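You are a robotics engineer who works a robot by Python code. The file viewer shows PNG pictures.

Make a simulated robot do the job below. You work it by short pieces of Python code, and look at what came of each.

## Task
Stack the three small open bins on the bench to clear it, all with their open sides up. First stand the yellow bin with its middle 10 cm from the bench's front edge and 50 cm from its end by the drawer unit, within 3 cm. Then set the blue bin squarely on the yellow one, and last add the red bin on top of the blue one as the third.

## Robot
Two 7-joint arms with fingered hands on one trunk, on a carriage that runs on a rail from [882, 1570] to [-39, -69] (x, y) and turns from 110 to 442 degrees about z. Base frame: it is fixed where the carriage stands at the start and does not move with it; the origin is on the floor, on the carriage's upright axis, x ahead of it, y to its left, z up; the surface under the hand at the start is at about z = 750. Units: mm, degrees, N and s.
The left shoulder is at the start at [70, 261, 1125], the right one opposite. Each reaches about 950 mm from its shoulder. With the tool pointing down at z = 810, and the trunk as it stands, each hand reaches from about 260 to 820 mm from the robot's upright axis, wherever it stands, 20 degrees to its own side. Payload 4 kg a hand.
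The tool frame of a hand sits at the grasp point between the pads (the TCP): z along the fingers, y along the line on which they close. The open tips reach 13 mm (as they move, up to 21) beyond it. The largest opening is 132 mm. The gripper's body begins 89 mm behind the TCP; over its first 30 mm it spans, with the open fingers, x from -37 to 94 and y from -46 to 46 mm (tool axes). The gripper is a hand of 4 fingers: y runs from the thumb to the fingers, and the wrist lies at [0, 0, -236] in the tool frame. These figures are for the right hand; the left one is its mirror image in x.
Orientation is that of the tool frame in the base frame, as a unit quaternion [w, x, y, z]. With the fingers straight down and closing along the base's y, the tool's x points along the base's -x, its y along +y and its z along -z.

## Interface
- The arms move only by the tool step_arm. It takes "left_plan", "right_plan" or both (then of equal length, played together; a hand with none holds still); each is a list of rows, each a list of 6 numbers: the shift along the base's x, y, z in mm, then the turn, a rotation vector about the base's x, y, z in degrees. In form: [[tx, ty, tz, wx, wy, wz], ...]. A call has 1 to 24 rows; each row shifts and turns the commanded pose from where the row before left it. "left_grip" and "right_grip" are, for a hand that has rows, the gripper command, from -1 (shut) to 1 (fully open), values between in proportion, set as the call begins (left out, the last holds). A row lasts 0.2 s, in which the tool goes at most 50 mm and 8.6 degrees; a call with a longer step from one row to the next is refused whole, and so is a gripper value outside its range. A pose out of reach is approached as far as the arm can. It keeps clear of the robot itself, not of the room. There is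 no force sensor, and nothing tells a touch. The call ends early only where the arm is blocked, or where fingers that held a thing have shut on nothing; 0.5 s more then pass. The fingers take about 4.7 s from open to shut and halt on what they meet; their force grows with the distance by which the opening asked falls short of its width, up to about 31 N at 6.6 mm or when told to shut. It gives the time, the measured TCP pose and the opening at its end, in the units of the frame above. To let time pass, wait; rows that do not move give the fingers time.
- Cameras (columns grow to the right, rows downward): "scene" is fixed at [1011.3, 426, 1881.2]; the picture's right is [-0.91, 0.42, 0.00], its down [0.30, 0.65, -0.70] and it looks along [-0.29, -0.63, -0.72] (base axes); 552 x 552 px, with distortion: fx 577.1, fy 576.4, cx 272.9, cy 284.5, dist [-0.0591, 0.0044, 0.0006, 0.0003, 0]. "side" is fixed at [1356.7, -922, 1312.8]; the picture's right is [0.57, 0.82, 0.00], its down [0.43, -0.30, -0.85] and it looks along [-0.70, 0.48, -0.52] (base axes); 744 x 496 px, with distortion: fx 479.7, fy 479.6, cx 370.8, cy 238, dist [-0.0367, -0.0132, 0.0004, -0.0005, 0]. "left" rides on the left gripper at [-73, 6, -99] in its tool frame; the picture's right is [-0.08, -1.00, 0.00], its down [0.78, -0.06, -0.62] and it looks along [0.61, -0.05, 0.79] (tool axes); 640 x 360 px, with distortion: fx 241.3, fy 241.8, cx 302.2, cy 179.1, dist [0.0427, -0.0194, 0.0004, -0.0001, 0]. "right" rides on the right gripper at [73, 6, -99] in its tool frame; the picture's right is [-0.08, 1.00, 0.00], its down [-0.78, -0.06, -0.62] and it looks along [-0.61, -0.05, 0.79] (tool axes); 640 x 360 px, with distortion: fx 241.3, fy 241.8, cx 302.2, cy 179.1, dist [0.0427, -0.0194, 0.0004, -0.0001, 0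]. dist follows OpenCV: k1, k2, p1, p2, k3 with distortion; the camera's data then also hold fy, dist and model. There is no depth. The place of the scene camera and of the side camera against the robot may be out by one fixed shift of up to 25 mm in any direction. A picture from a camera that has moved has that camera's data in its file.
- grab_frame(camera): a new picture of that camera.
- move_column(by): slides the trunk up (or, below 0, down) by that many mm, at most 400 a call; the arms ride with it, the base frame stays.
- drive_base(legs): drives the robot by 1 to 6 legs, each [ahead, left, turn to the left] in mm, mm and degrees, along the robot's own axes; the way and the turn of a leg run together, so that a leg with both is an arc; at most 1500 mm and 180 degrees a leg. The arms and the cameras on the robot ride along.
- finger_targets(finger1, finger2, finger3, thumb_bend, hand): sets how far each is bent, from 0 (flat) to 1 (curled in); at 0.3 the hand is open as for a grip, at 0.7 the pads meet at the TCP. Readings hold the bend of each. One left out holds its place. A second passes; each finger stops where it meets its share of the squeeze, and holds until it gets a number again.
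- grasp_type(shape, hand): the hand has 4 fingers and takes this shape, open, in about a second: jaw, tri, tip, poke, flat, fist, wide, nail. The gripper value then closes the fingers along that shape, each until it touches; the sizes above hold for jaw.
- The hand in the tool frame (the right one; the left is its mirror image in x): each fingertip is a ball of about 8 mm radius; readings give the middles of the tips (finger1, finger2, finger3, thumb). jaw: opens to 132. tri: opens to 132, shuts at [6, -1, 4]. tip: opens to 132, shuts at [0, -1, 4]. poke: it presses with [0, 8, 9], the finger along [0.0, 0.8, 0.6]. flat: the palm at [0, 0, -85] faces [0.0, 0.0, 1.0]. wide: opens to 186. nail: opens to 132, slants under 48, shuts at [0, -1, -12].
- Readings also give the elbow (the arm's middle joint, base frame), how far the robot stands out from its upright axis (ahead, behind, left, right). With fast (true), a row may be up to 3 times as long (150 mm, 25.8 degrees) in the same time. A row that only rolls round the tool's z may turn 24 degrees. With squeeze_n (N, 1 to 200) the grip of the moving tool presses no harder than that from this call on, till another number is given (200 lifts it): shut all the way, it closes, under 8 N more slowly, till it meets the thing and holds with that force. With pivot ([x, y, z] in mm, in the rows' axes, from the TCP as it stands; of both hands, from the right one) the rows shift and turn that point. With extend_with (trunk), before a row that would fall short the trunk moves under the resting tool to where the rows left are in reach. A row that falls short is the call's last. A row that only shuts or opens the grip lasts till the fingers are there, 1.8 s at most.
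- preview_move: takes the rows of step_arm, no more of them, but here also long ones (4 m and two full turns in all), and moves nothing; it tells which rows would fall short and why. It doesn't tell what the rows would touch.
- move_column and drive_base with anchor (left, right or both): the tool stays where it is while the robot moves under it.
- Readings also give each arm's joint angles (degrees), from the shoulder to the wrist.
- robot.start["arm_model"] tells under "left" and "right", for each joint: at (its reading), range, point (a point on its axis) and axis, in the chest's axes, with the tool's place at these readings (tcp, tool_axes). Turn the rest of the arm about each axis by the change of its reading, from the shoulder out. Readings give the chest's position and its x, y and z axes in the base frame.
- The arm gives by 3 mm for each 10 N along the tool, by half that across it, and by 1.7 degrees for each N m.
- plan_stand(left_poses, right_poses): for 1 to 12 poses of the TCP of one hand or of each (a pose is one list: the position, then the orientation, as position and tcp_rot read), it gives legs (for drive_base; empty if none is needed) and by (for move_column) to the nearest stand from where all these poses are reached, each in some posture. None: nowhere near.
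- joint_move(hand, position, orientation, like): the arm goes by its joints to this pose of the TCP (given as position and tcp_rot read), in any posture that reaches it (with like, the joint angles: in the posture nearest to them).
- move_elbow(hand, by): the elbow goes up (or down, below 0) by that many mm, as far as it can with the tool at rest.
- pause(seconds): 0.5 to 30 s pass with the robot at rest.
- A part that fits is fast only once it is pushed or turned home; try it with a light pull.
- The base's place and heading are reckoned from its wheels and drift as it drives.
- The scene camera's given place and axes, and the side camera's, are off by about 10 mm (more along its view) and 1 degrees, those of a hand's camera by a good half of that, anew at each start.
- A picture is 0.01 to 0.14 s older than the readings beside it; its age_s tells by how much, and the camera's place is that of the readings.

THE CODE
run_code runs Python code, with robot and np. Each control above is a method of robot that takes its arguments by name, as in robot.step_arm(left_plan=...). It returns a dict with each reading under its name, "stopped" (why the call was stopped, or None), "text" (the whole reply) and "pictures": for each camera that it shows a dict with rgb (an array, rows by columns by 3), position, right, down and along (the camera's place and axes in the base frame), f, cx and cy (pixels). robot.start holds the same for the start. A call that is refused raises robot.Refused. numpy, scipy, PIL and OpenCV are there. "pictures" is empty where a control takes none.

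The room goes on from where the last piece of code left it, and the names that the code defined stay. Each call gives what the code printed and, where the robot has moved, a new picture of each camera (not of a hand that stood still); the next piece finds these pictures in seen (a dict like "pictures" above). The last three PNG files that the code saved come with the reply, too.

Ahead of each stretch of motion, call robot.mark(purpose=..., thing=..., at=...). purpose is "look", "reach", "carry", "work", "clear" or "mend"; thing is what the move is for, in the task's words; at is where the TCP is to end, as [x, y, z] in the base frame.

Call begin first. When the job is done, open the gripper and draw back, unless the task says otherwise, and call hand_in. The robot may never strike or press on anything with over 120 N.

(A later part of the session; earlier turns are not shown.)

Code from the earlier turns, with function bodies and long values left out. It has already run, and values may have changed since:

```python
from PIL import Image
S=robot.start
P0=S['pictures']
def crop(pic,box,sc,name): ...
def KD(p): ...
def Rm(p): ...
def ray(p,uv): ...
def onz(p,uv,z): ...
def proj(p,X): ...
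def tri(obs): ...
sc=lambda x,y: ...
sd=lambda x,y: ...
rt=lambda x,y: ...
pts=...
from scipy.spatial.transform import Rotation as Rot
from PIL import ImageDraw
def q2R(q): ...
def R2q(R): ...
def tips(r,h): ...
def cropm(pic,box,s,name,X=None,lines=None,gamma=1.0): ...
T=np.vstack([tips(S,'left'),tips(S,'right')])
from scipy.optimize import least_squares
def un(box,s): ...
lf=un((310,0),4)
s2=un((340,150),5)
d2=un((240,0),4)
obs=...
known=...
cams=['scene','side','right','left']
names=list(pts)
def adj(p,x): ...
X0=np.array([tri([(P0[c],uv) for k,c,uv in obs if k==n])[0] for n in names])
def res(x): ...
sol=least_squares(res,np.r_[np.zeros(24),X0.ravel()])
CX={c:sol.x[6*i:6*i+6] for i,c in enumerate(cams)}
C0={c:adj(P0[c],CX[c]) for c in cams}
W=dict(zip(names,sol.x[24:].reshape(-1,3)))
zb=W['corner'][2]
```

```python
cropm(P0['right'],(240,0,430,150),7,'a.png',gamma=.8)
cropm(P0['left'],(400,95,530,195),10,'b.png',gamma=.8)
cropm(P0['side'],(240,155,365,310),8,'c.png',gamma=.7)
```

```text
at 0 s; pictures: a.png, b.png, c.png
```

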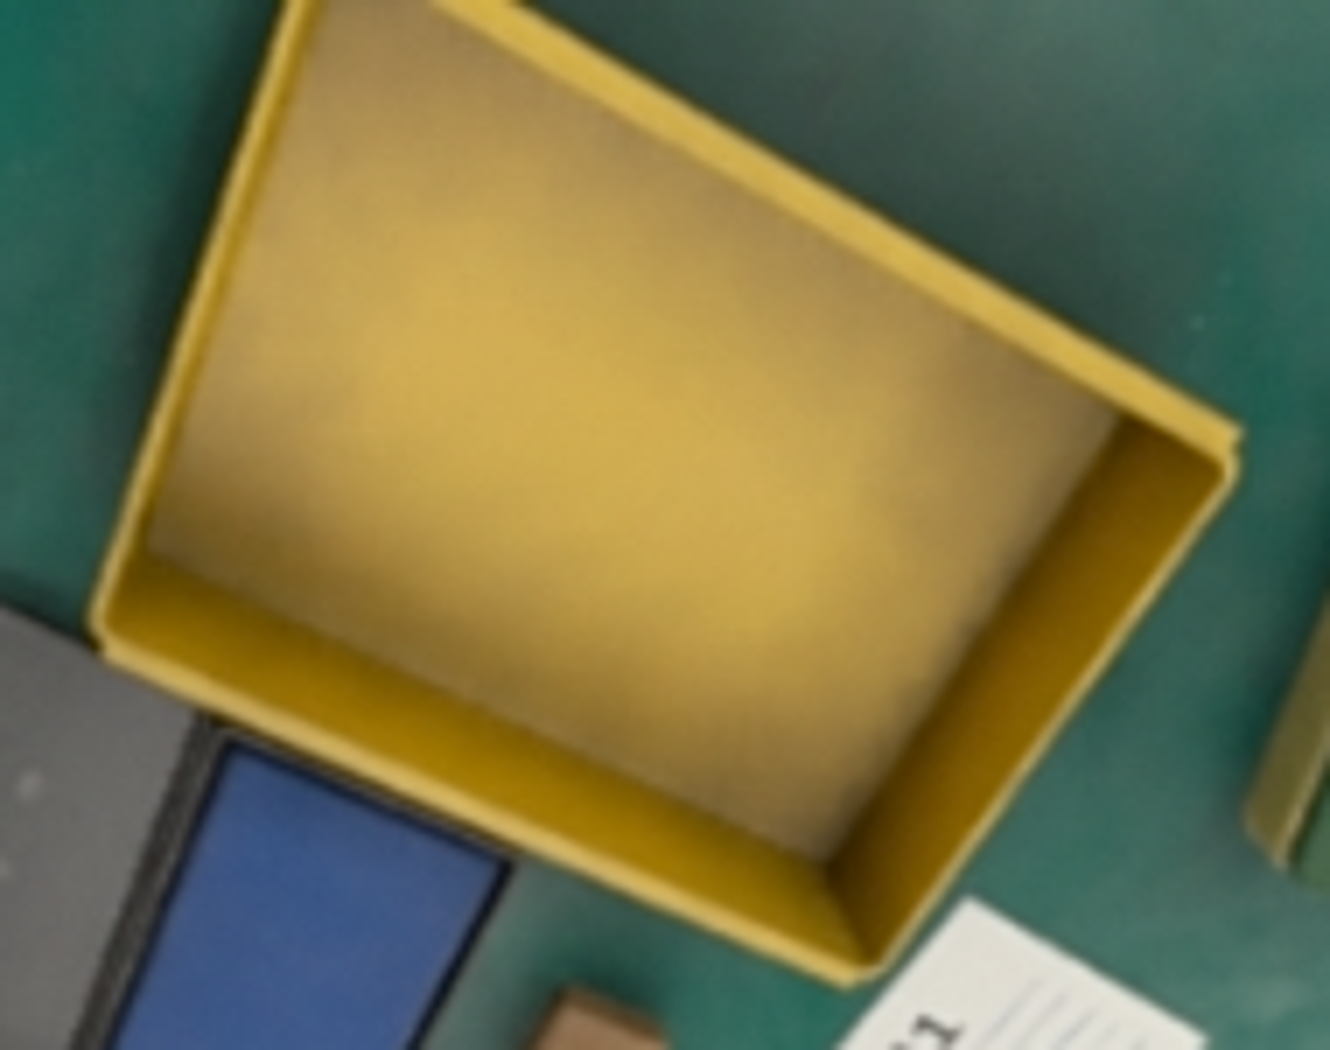

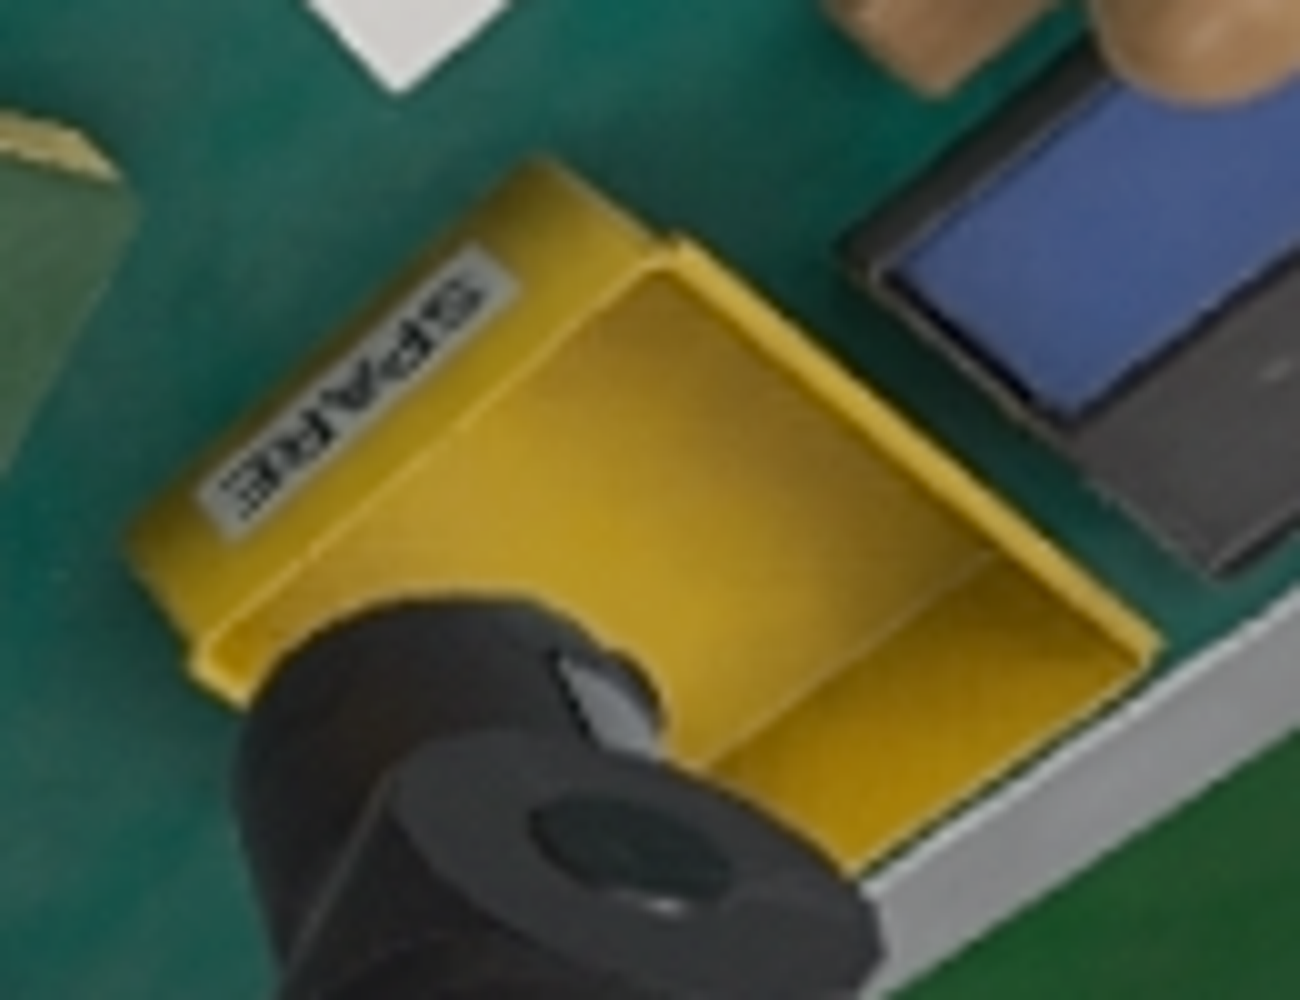

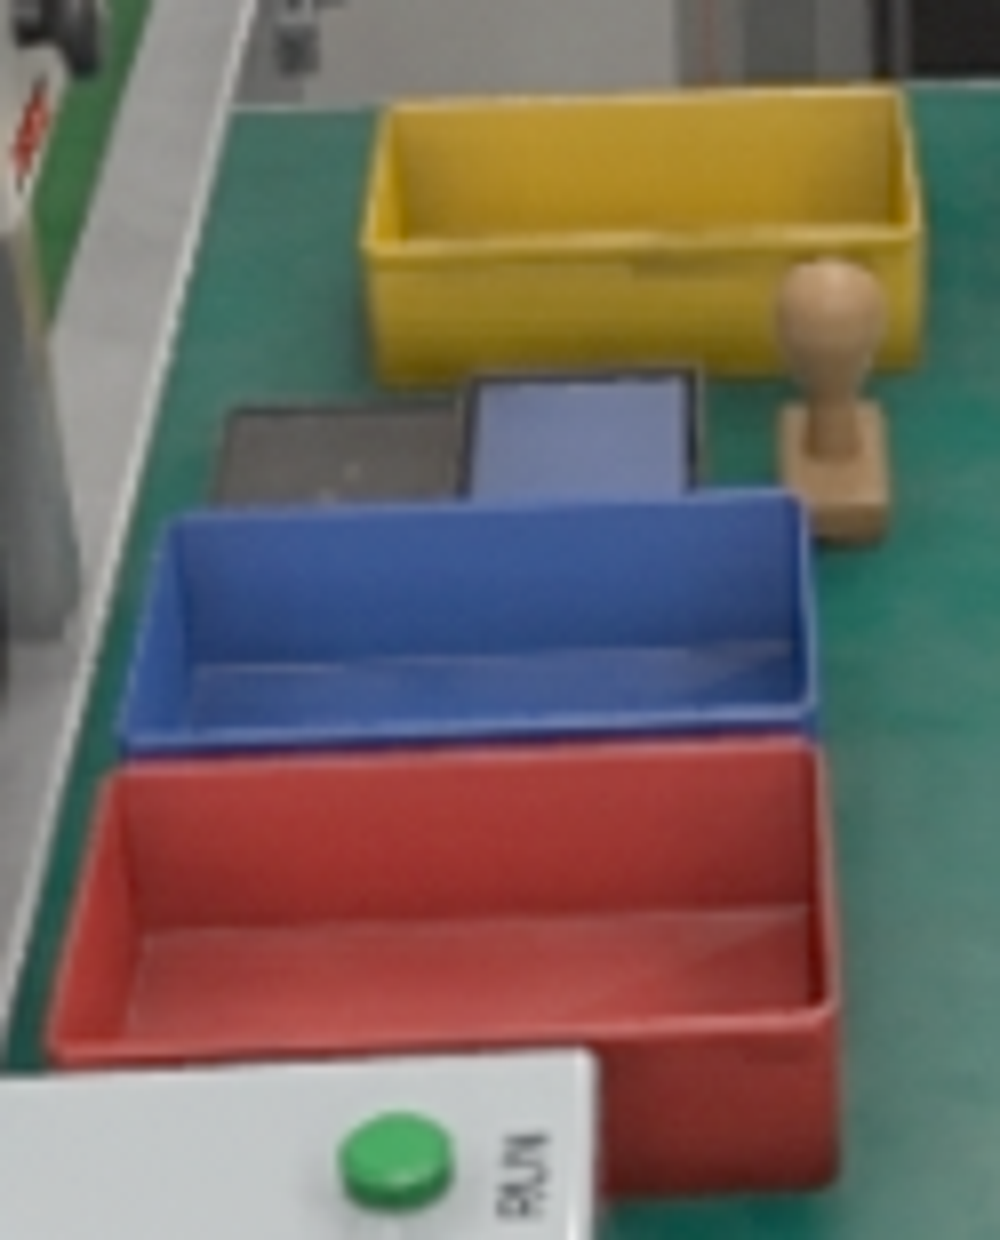

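```python
ang=np.radians(-29.5); U=np.array([np.cos(ang),np.sin(ang),0]); Dp=np.array([np.sin(ang),-np.cos(ang),0]); O=np.array([329.,-114,0])
def toB(X): X=np.asarray(X)-O; return np.array([X@U,X@Dp,X[2]])
def fromB(u,d,z): return O+u*U+d*Dp+np.array([0,0,z])
for k in W: print(k,toB(W[k]))
cropm(P0['side'],(180,90,300,240),8,'a.png',gamma=.8)
cropm(P0['side'],(200,270,350,430),7,'b.png',gamma=.8)
cropm(P0['scene'],(100,220,250,320),8,'c.png',gamma=.8)
```

```text
corner [ -0.4  -0.6 751.5]
card1 [222.1 115.8 751.7]
card2 [228.7  40.2 751.6]
card3 [355.4  51.1 751.4]
card4 [349.1 127.3 751.2]
Y_fl [233.5 149.4 800.1]
Y_fr [118.7 150.5 799.9]
Y_bl [232.4 316.9 799.4]
B_fr [392.7 191.1 799.4]
B_fl [507.2 191.1 799. ]
B_br [393.1 356.5 800. ]
B_bl [509.6 356.4 800.1]
R_fr [515.4 190.4 799.4]
R_fl [629.6 189.3 800.1]
R_br [518.  357.2 799.7]
R_bl [630.7 357.  800.6]
at 0 s; pictures: a.png, b.png, c.png
```

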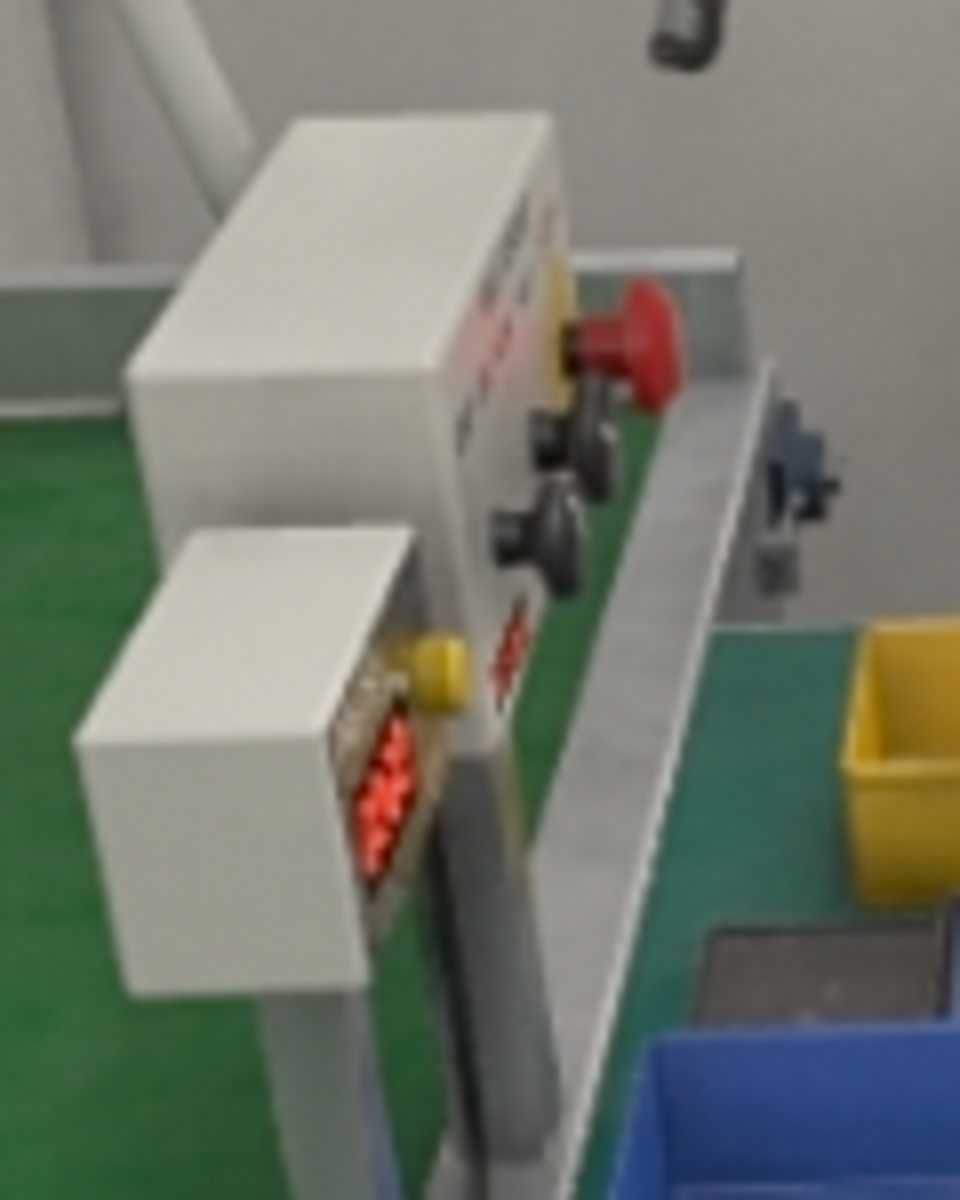

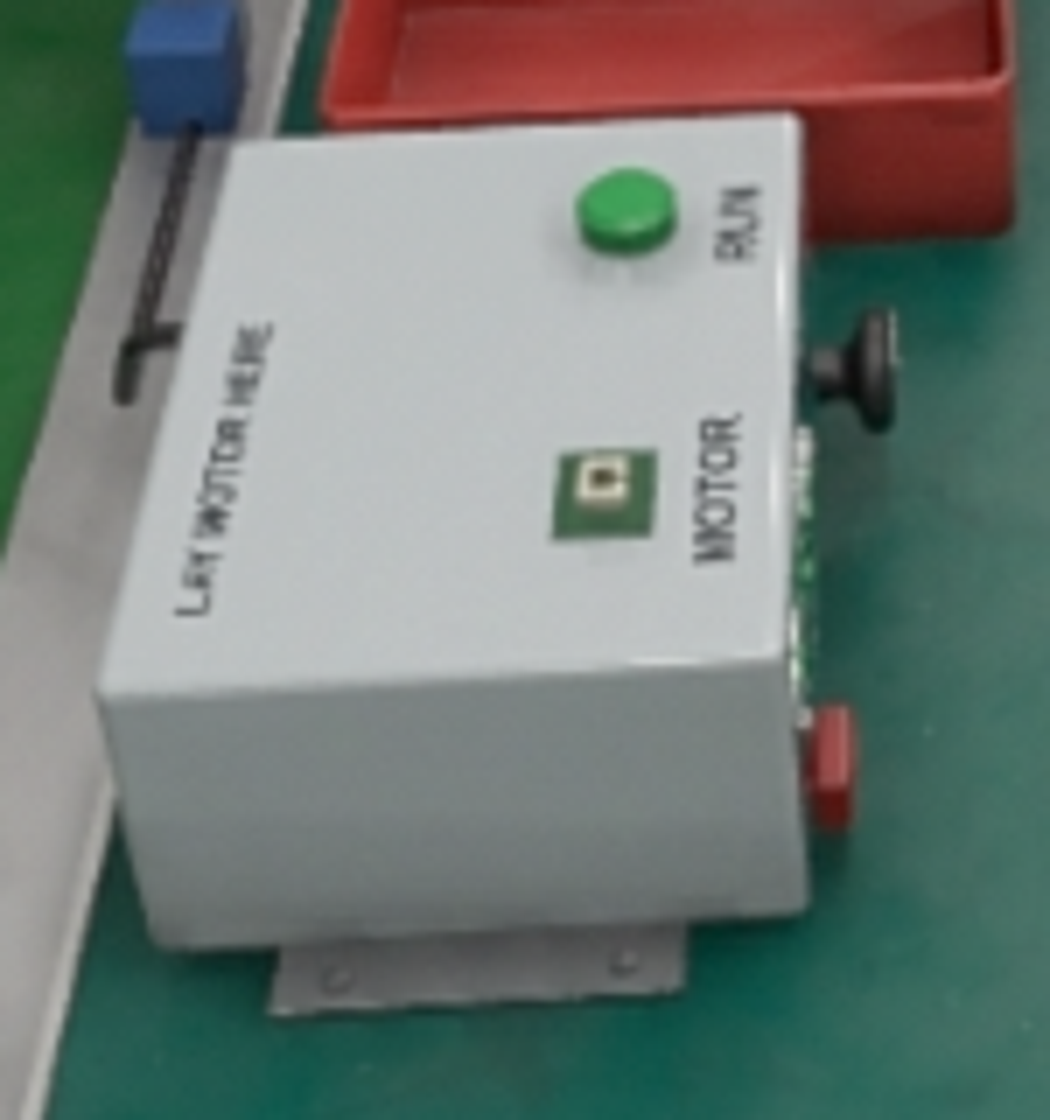

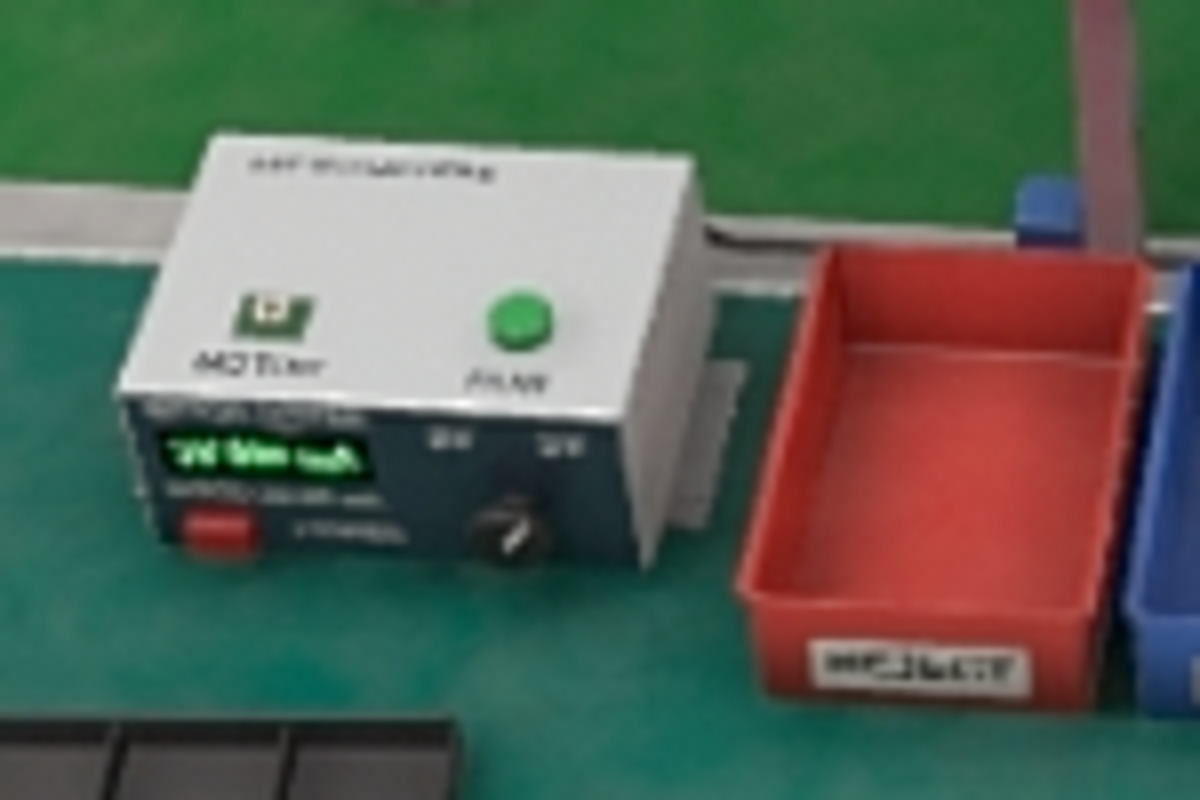

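```python
a1=un((190,150),6); a2=un((180,90),8); a3=un((100,220),8); a4=un((200,270),7)
for n,p,q in [('panel top front near',a1(924,249),a2(549,115)),('panel top front far',a1(450,228),a2(435,372)),('panel bottom far',a1(452,405),a2(492,752)),('panel top back near',a1(924,152),a2(297,120)),
 ('estop',a1(836,384),a2(675,345)),('knob1',a1(680,370),a2(607,450)),('knob2',a1(523,362),a2(575,537)),('reset',a1(353,335),a2(458,675)),('counter top far',a1(143,263),a2(326,737)),('counter top near',a1(400,275),a2(412,528)),
 ('tester fr',a3(620,417),a4(800,115)),('tester br',a3(693,157),a4(232,146)),('run',a3(520,315),a4(627,200)),('stamp',sc(594,326),sd(619,270)),('pad',sc(521,253),rt(331,482))]:
    X,r=tri([(C0['scene'],p),(C0['side' if n!='pad' else 'right'],q)]); print(n,toB(X),np.array(r))
print('tray',toB(onz(C0['scene'],(159,311),765)),toB(onz(C0['scene'],(153,346),752)))
print('patch',toB(onz(C0['scene'],sc(215,478),751.5)))
AM=S['arm_model']
def fk(q,h='right',chest=np.array([0,0.6,1125.9]),yaw=0):
    m=AM[h]; R=np.eye(3); t=np.zeros(3); Ps=[]
    for a,p,ax,qq in zip(m['at'],m['point'],m['axis'],q):
        ax=np.array(ax)/np.linalg.norm(ax); p=np.array(p); Ps.append(R@p+t)
        Ri=Rot.from_rotvec(ax*np.radians(qq-a)).as_matrix(); t=t+R@(p-Ri@p); R=R@Ri
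    Z=Rot.from_euler('z',yaw,degrees=True).as_matrix()
    return Z@(R@np.array(m['tcp'])+t)+chest, Z@R@np.array(m['tool_axes']).T, np.array(Ps)@Z.T+chest
R0=np.diag([-1.,1,-1])
def Rz(a): return Rot.from_euler('z',a,degrees=True).as_matrix()
def ik(p,R,q0,h='right',**kw):
    q0=np.array(q0,float)
    def f(q):
        a,b,_=fk(q,h,**kw); return np.r_[a-p,300*Rot.from_matrix(b@R.T).as_rotvec(),0.02*(q-q0)[:6]]
    s=least_squares(f,q0); return s.x,np.linalg.norm(s.fun[:6])
q0=np.array(S['right_joint angles'])
for n,(u,d,z) in dict(Ywall=(122,234,785),Ymid=(176,234,785),Bwall=(397,274,785),Bmid=(451,274,785),Rwall=(520,274,785),Rmid=(573,274,785),Twall=(446,100,785),Tmid=(500,100,785),Ttop=(500,100,900)).items():
    qq=q0.copy(); qq[6]-=60
    q,e=ik(fromB(u,d,z),Rz(60.5)@R0,qq); print(n,fromB(u,d,z),q,round(e,1),toB(fk(q)[2][3]))
```

```text
panel top front near [ 261.   376.1 1008.1] [0.5 0.5]
panel top front far [ 459.   375.9 1006.6] [0.5 0.5]
panel bottom far [458.9 374.8 912.9] [0.3 0.3]
panel top back near [ 260.5  443.  1008.9] [0.2 0.2]
estop [294.2 345.8 956.3] [1.2 1.2]
knob1 [360.1 356.4 951.5] [1.1 1.1]
knob2 [426.6 355.1 953.8] [0.3 0.3]
reset [501.1 371.5 951.2] [0.2 0.2]
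counter top far [591.6 380.1 978.1] [0.4 0.4]
counter top near [481.  380.9 977.9] [0.2 0.2]
tester fr [676.7 239.4 828.5] [0.4 0.4]
tester br [676.6 368.2 826.9] [0.3 0.3]
run [716.1 275.7 837. ] [0.5 0.5]
stamp [309.4 178.9 811.9] [0.4 0.4]
pad [359.6 285.4 765.2] [1.7 1.7]
tray [715.7 155.8 765. ] [710.5  52.2 752. ]
patch [539.9  87.6 751.5]
Ywall [ 320.  -377.7  785. ] [  -7.8   69.7   -0.4  130.9 -110.8   96.8   67.8] 0.0 [ 30.5 552.4 993.5]
Ymid [ 367.  -404.3  785. ] [   0.8   66.8   -3.7  121.6 -111.4   99.6   60.2] 0.0 [ 43.8 536.  977.6]
Bwall [ 539.6 -548.   785. ] [  32.3   55.   -12.3   76.3 -125.4  104.4   25. ] 0.0 [119.4 446.7 956.7]
Bmid [ 586.6 -574.6  785. ] [-72.3 123.6  33.1  60.3 -57.2  60.7  19.6] 0.0 [ 184.5  409.6 1168. ]
Rwall [ 646.7 -608.5  785. ] [  59.8   42.2  -16.    34.4 -145.5   96.4    3.3] 0.0 [ 192.   339.9 1010.4]
Rmid [ 692.8 -634.6  785. ] [  80.5   25.8   94.8   21.  -267.    80.4  -18. ] 12.7 [ 216.3  264.6 1070.4]
Twall [ 667.9 -420.7  785. ] [-79.  140.9  40.6  55.6 -55.6  62.1  33.4] 0.0 [ 216.5  297.7 1160. ]
Tmid [ 714.9 -447.2  785. ] [  63.7   28.6  -21.7   36.1 -147.7   97.5   18.1] 0.0 [ 200.2  248.5 1004.5]
Ttop [ 714.9 -447.2  900. ] [-74.4 146.2  39.9  37.9 -48.6  77.3  23. ] 0.0 [ 215.1  265.5 1188.8]
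at 0 s; pictures: none, as the robot has not moved
```

```python
def Rax(ax,a): return Rot.from_rotvec(np.asarray(ax,float)*np.radians(a)).as_matrix()
RG=Rax(U,-20)@Rz(60.5)@R0
print(RG[:,2]@Dp, RG[:,0]@Dp, RG[:,1]@U)
def row(p0,Ra,p1,Rb): return list(np.asarray(p1)-p0)+list(np.degrees(Rot.from_matrix(Rb@Ra.T).as_rotvec()))
p=np.array(S['right_position']);R=q2R(S['right_tcp_rot'])
rows=[]
for w in [(122,234,850),(122,234,795),(122,234,900),(446,95,900),(446,95,795),(446,95,850),(397,274,850),(397,274,795),(397,274,870),(446,95,870),(520,274,890),(520,274,795),(520,274,920),(446,95,920)]:
    rows.append(row(p,R,fromB(*w),RG)); p=fromB(*w);R=RG
r=robot.preview_move(right_plan=rows); print({k:v for k,v in r.items() if k!='pictures'})
print(robot.plan_stand(right_poses=[list(fromB(*w))+R2q(RG) for w in [(122,234,795),(446,95,795),(397,274,795),(520,274,795),(446,95,920)]])['text'])
_,_,Ps=fk(q0)
cropm(P0['scene'],(330,70,552,260),5,'a.png',None)
cropm(C0['scene'],(330,70,552,260),5,'a.png',Ps)
cropm(C0['side'],(130,0,400,120),5,'b.png',Ps)
```

```text
0.34202014332566866 0.9396926207859083 -0.9999999999999999
{'stopped': None, 'text': 'every row is in reach\nright fingertips at the last pose, as now bent (base frame): [[594.0, -400.0, 923.0], [605.0, -381.0, 915.0], [616.0, -362.0, 908.0], [735.0, -454.0, 916.0]]', 'every row is in reach': '', 'right fingertips at the last pose, as now bent (base frame)': [[594.0, -400.0, 923.0], [605.0, -381.0, 915.0], [616.0, -362.0, 908.0], [735.0, -454.0, 916.0]]}
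legs: [[0.0, 0.0, 30.0]]
by: 0.0
at 0 s; pictures: scene, side, a.png, b.png
```

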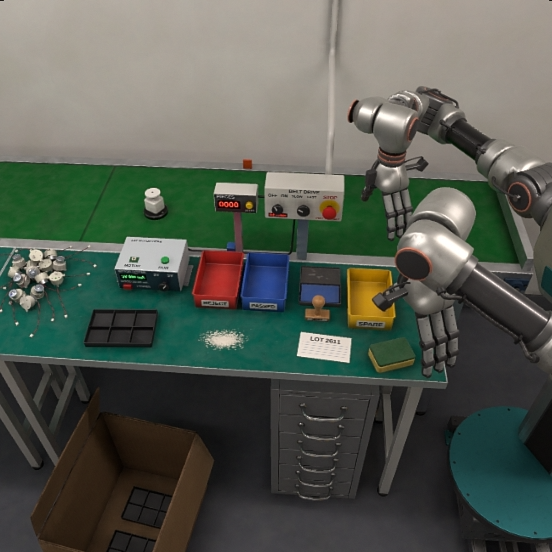

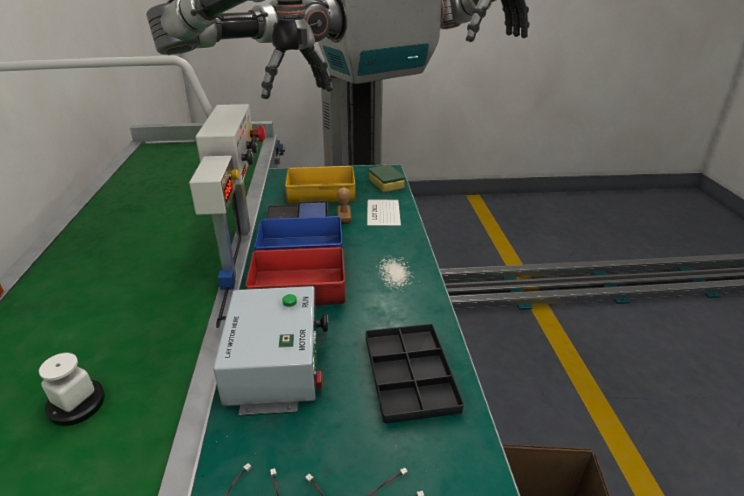

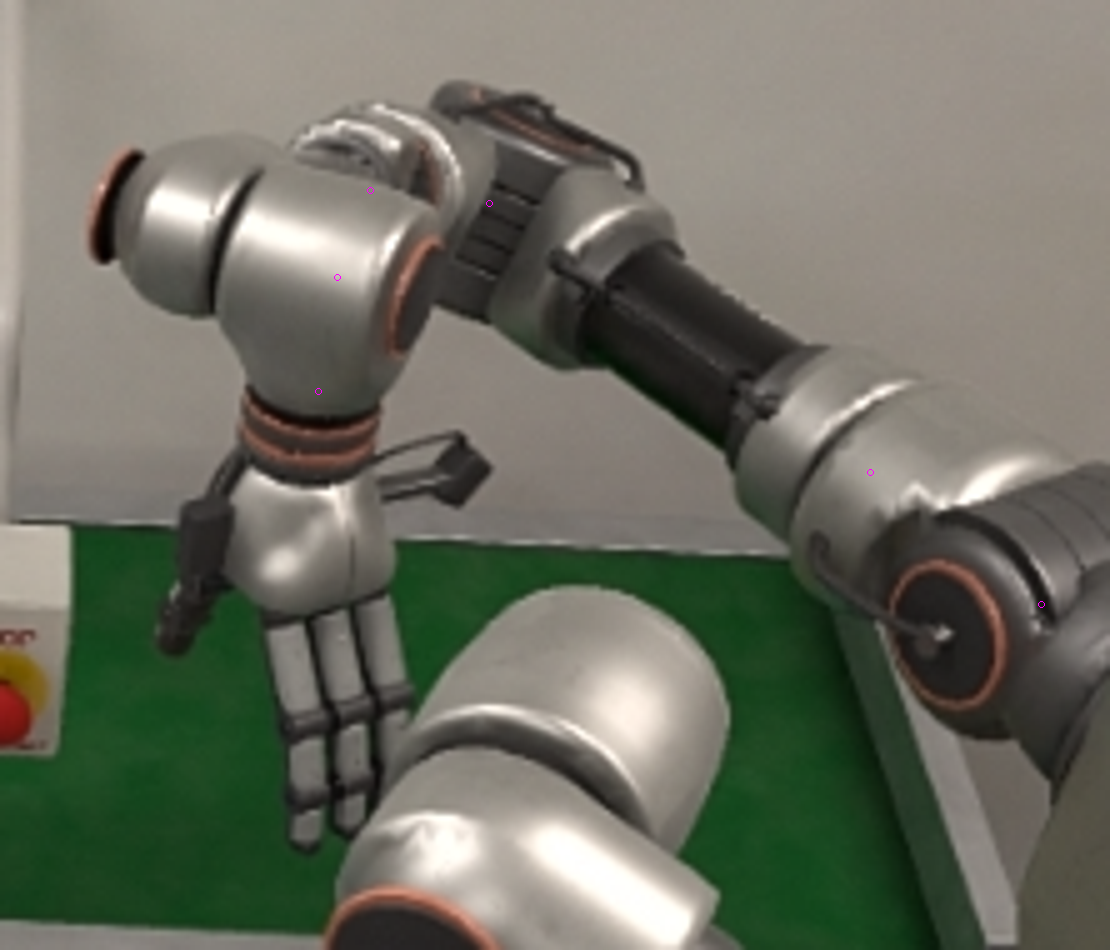

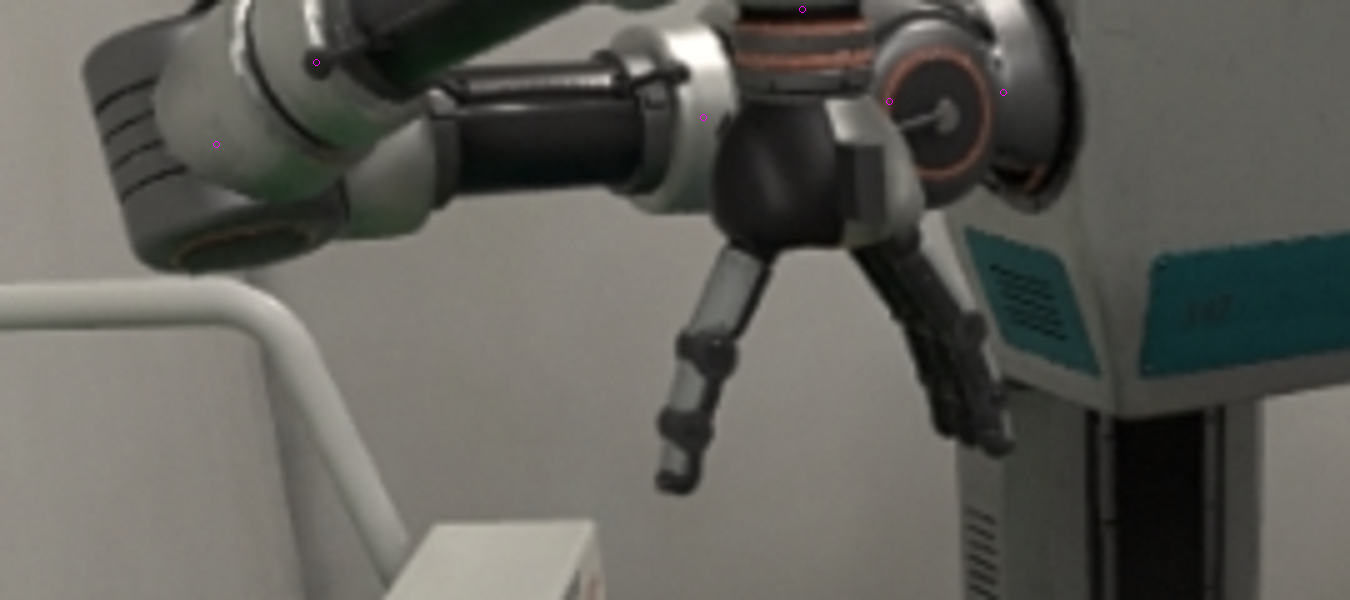

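```python
def onu(p,uv,u):
    o,d=ray(p,uv); return o+d*(u-toB(o)[0])/(d@U)
for u in (280,300,320,340):
    Xs=[onu(C0['side'],uv,u) for uv in [(209,113),(183,63),(100,63),(0,66)]]
    print(u,[toB(x) for x in Xs],proj(C0['scene'],Xs).ravel())
def segd(P,a,b):
    a=np.array(a,float);b=np.array(b,float);t=np.clip((P-a)@(b-a)/((b-a)@(b-a)),0,1);return np.linalg.norm(P-a-t[:,None]*(b-a),axis=1)
def boxd(P,lo,hi): return np.linalg.norm(np.maximum(0,np.maximum(np.array(lo)-P,P-np.array(hi))),axis=1)
def spheres(q,**kw):
    t,R,Ps=fk(q,**kw); el,p5,w=Ps[3],Ps[4],Ps[5]
    q2=np.array(q,float);q2[4]+=1; a5=Rot.from_matrix(fk(q2,**kw)[1]@R.T).as_rotvec();a5/=np.linalg.norm(a5)
    wf=p5+a5*((w-p5)@a5); s=(wf-w)/np.linalg.norm(wf-w)
    L=[(Ps[1],el,50),(el,el,75),(el,p5,55),(p5,wf,45),(w,w+s*75,50),(w,t-R[:,2]*100,46),(t+R@[78,6,-105],t+R@[60,6,-145],18)]
    P=np.vstack([np.linspace(a,b,8) for a,b,r in L]); rr=np.repeat([r for a,b,r in L],8)
    return np.array([toB(x) for x in P]),rr
def clear(q,**kw):
    P,rr=spheres(q,**kw)
    d=np.min([boxd(P,[259,374,912],[460,445,1009]),boxd(P,[272,343,934],[316,376,978]),boxd(P,[342,352,934],[445,376,972]),boxd(P,[480,370,915],[592,430,979]),segd(P,[300,440,900],[300,450,1090])-10,segd(P,[300,450,1090],[300,1000,1090])-10],0)-rr
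    return d[:40].min(),d[40:].min()
def follow(q,p1,R1,n=25,**kw):
    p0,Ra,_=fk(q,**kw); rv=Rot.from_matrix(R1@Ra.T).as_rotvec(); q=np.array(q,float); cl=[]
    for s in np.linspace(0,1,n+1)[1:]:
        pt=p0+(p1-p0)*s;Rt=Rot.from_rotvec(rv*s).as_matrix()@Ra
        for it in range(3):
            a,b,_=fk(q,**kw); e=np.r_[pt-a,300*Rot.from_matrix(Rt@b.T).as_rotvec()]
            J=np.array([np.r_[(f:=fk(q+np.eye(7)[i]*.1,**kw))[0]-a,300*Rot.from_matrix(f[1]@b.T).as_rotvec()]*10 for i in range(7)]).T
            q=q+J.T@np.linalg.solve(J@J.T+.01*np.eye(6),e)
        cl.append(clear(q,**kw))
    return q,np.min(cl,0)
WP=[(122,234,850),(122,234,795),(122,234,900),(446,95,900),(446,95,795),(446,95,850),(397,274,850),(397,274,795),(397,274,870),(446,95,870),(520,274,890),(520,274,795),(520,274,920),(446,95,920)]
q=q0.copy()
for w in WP:
    q,cl=follow(q,fromB(*w),RG,n=10); print(w,q,toB(fk(q)[2][3]),cl)
```

```text
280 [array([280. , 457. , 996.6]), array([ 280. ,  492.2, 1099.4]), array([ 280. ,  654.6, 1103.9]), array([ 280. ,  853. , 1105.8])] [335.6 175.4 338.7 133.8 338.5 100.7 338.2  67.4]
300 [array([ 300. ,  452. , 1002.5]), array([ 300. ,  486.5, 1103.2]), array([ 300. ,  645.7, 1107.6]), array([ 300. ,  840.3, 1109.5])] [328.1 174.3 330.8 133.3 331.2 100.7 331.5  67.9]
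320 [array([ 320. ,  447.1, 1008.3]), array([ 320. ,  480.9, 1107.1]), array([ 320. ,  636.9, 1111.4]), array([ 320. ,  827.6, 1113.2])] [320.5 173.2 322.9 132.8 323.9 100.8 324.8  68.4]
340 [array([ 340. ,  442.1, 1014.2]), array([ 340. ,  475.2, 1110.9]), array([ 340. ,  628.1, 1115.1]), array([ 340. ,  814.8, 1116.9])] [312.8 172.1 315.  132.3 316.5 100.8 317.9  68.9]
(122, 234, 850) [-45.7 125.5  24.  129.5 -87.1  74.3  89.2] [ 151.   422.7 1263.9] [122.1 118.1]
(122, 234, 795) [-55.8 128.6  24.3 126.8 -93.2  68.   93.6] [ 174.5  395.1 1238.4] [117.  153.7]
(122, 234, 900) [-36.9 123.4  24.4 130.5 -81.3  80.5  85.3] [ 128.9  444.5 1281.4] [120.1 153.7]
(446, 95, 900) [-70.6 152.6  37.3  48.  -62.8  85.   38.1] [ 208.7  228.1 1215.2] [152.6 118.2]
(446, 95, 795) [-81.2 154.   37.2  44.2 -62.8  77.   39.2] [ 217.2  213.3 1153.8] [145.3 201.6]
(446, 95, 850) [-75.3 153.   37.2  47.1 -63.   81.   39. ] [ 213.9  222.6 1188. ] [147.  201.6]
(397, 274, 850) [-59.  128.6  28.3  75.5 -76.1  74.8  41.6] [ 179.8  390.5 1228. ] [77.6 22.8]
(397, 274, 795) [-66.2 129.8  28.8  73.4 -76.1  69.2  42.8] [ 191.6  377.7 1201.8] [60.8 22.6]
(397, 274, 870) [-56.5 128.3  28.3  75.9 -75.9  77.   41.1] [ 175.5  394.2 1236.7] [62.5 22.6]
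(446, 95, 870) [-73.3 152.8  37.1  47.6 -62.8  82.5  38.7] [ 212.   225.  1199.5] [96. 45.]
(520, 274, 890) [-74.4 140.9  34.5  33.6 -64.2  82.7  16. ] [ 213.4  302.  1181.6] [109.4  51. ]
(520, 274, 795) [-85.9 142.5  36.1  28.5 -61.5  75.8  16.1] [ 219.   288.3 1122.6] [72.8 40.6]
(520, 274, 920) [-71.5 141.   34.2  33.5 -64.6  85.3  15.2] [ 210.7  302.9 1196.4] [78.5 40.6]
(446, 95, 920) [-68.8 152.6  37.2  47.9 -62.5  86.7  37.5] [ 206.2  229.4 1225.2] [123.3  81.9]
at 0 s; pictures: none, as the robot has not moved
```

```python
from scipy.interpolate import PchipInterpolator
cur=[np.array(S['right_position'],float),q2R(S['right_tcp_rot'])]
LOG=[]
def plan(pts_,R1=None,n=10,smooth=0):
    p0,Ra=cur; R1=Ra if R1 is None else R1
    Pp=np.vstack([p0]+[np.asarray(x,float) for x in pts_])
    L=np.r_[0,np.cumsum(np.linalg.norm(np.diff(Pp,axis=0),axis=1)+1e-6)]
    t=np.linspace(0,1,n+1); s=0.5-0.5*np.cos(np.pi*t)
    def at(l): return np.array([np.interp(l,L,Pp[:,i]) for i in range(3)])
    Q=[]
    for x in s*L[-1]:
        w=min(smooth,x,L[-1]-x); Q.append(np.mean([at(x+e) for e in np.linspace(-w,w,9)],0))
    rv=np.degrees(Rot.from_matrix(R1@Ra.T).as_rotvec())
    return [[float(v) for v in np.r_[Q[i+1]-Q[i],rv*(s[i+1]-s[i])]] for i in range(n)],Pp[-1],R1
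def show(r):
    q=r['right_joint angles']
    print('stopped',r['stopped'],'t',r['time'],'tcpB',toB(r['right_position']),'cmdB',toB(cur[0]),'rot err',np.degrees(Rot.from_matrix(q2R(r['right_tcp_rot'])@cur[1].T).as_rotvec()))
    print('open',r['right_opening'],r['right_bend'],r['right_fingertips'])
    print('q',q,'elbow',toB(r['right_elbow']),'chest',r['chest position'],'clear',np.array(clear(q,chest=np.array(r['chest position']))))
def go(pts_,R1=None,n=10,smooth=0,**kw):
    rows,p,R=plan(pts_,R1,n,smooth)
    r=robot.step_arm(right_plan=rows,**kw); cur[0],cur[1]=p,R; LOG.append(r); show(r); return r
tgt=fromB(121.5,232,835)
robot.mark(purpose='reach',thing='yellow bin',at=list(map(float,fromB(121.5,232,785))))
r=go([tgt],RG,n=16,right_grip=-0.5)
print(r['text'])
```

```text
stopped None t 3.5 tcpB [120.7 231.4 836.3] cmdB [121.5 232.  835. ] rot err [-0.1 -0.2  0.2]
open 31.7 [0.6, 0.6, 0.6, 0.6] [[23.0, 23.7, 5.2], [0.5, 24.4, 5.4], [-22.6, 24.0, 4.6], [-0.4, -25.7, 2.7]]
q [-48.5, 126.6, 24.5, 129.1, -88.7, 72.7, 90.8] elbow [ 159.2  414.2 1257.1] chest [0.1, 0.6, 1125.9] clear [130.6 155.4]
time: 3.5
left_position: [557.5, -39.2, 1134.3]
left_tcp_rot: [0.0, 0.0, 1.0, -0.001]
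left_opening: 131.5
left_shape: jaw
left_bend: [0.3, 0.3, 0.3, 0.3]
left_fingertips: [[-22.8, 73.8, 4.9], [-0.3, 74.0, 5.3], [23.0, 74.0, 5.1], [-0.4, -76.0, 3.7]]
left_joint angles: [109.8, 1.7, -80.7, 55.7, -78.5, 108.9, -32.4]
left_elbow: [420.6, 238.3, 1257.3]
right_position: [320.1, -374.8, 836.3]
right_tcp_rot: [-0.149, -0.497, 0.85, -0.089]
right_opening: 31.7
right_shape: jaw
right_bend: [0.6, 0.6, 0.6, 0.6]
right_fingertips: [[23.0, 23.7, 5.2], [0.5, 24.4, 5.4], [-22.6, 24.0, 4.6], [-0.4, -25.7, 2.7]]
right_joint angles: [-48.5, 126.6, 24.5, 129.1, -88.7, 72.7, 90.8]
right_elbow: [263.6, -552.9, 1257.1]
right joints allow a turn about the tool's z of: [80.0, -260.0]
trunk travel left (down, up): [-603.0, 337.0]
robot x, y, heading: [-1.9, -3.2, 0.1]
stands out: [1091.0, 248.0, 1813.0, 636.0]
chest position: [0.1, 0.6, 1125.9]
chest axes: [[1.0, 0.0, -0.0001], [0.0, 1.0, 0.0], [0.0001, 0.0, 1.0]]
at 4 s; pictures: scene, right, side
```

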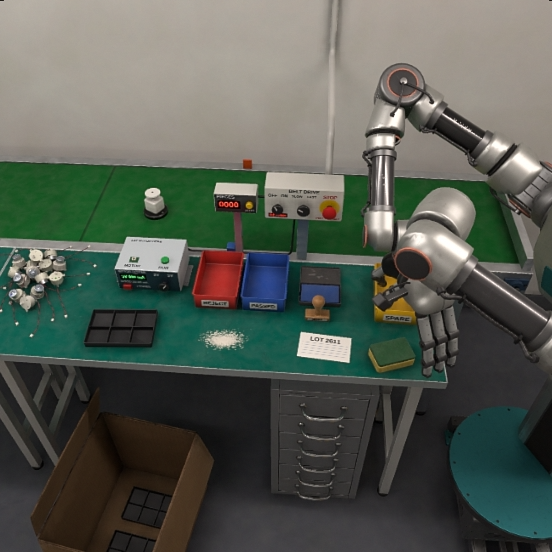

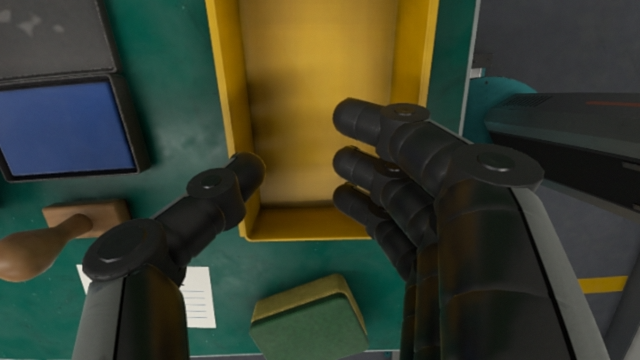

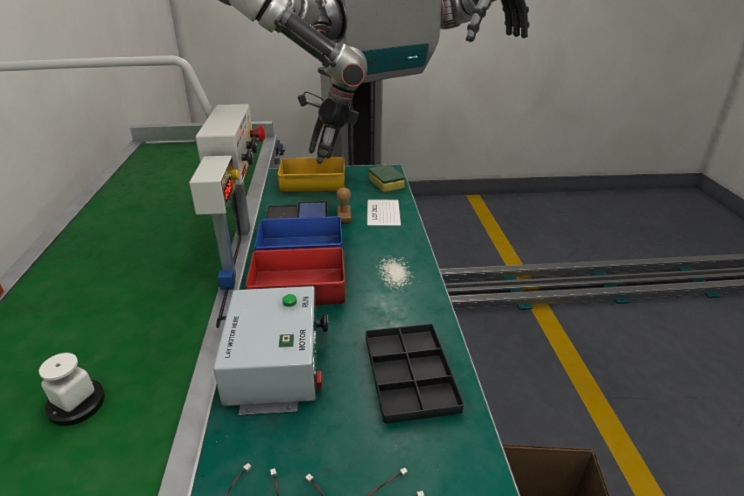

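```python
def cal(pics): return {c:adj(p,CX[c]) for c,p in pics.items()}
def grab(cs=('scene','side','right','left')):
    out={}
    for c in cs:
        g=robot.grab_frame(camera=c); out[c]=g['pictures'][c]
    return out,g
P1,g1=grab(); C1=cal(P1); print(g1['time'])
for c,uv in [('right',(241,239)),('right',(205,0)),('right',(439,0)),('right',(427,105)),('side',(278,174)),('side',(345,172)),('side',(344,157)),('side',(280,158))]:
    print(c,uv,toB(onz(C1[c],uv,800)))
cropm(C1['right'],(0,0,640,360),2,'a.png',tips(g1,'right'),gamma=.7)
cropm(C1['left'],(310,60,560,240),5,'b.png',tips(g1,'right'),gamma=.7)
cropm(C1['side'],(250,80,420,230),7,'c.png',tips(g1,'right'),gamma=.7)
```

```text
Traceback (most recent call last):
  File "code12", line 8, in <module>
    P1,g1=grab(); C1=cal(P1); print(g1['time'])
                                    ~~^^^^^^^^
KeyError: 'time'
at 4 s; pictures: none, as the robot has not moved
```

```python
print(g1['text']); g1=LOG[-1]
for c,uv in [('right',(241,239)),('right',(205,0)),('right',(439,0)),('right',(427,105)),('side',(278,174)),('side',(345,172)),('side',(344,157)),('side',(280,158))]:
    print(c,uv,toB(onz(C1[c],uv,800)))
cropm(C1['right'],(0,0,640,360),2,'a.png',tips(g1,'right'),gamma=.7)
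cropm(C1['left'],(310,60,560,240),5,'b.png',tips(g1,'right'),gamma=.7)
cropm(C1['side'],(250,80,420,230),7,'c.png',tips(g1,'right'),gamma=.7)
```

```text
taken
right (241, 239) [177.1 173.  800. ]
right (205, 0) [174.1 314.9 800. ]
right (439, 0) [ 55.6 305.2 800. ]
right (427, 105) [ 56.5 255.1 800. ]
side (278, 174) [158.6 340.3 800. ]
side (345, 172) [158.5 169.9 800. ]
side (344, 157) [ 55.4 168.6 800. ]
side (280, 158) [ 49.8 343.5 800. ]
at 4 s; pictures: a.png, b.png, c.png
```

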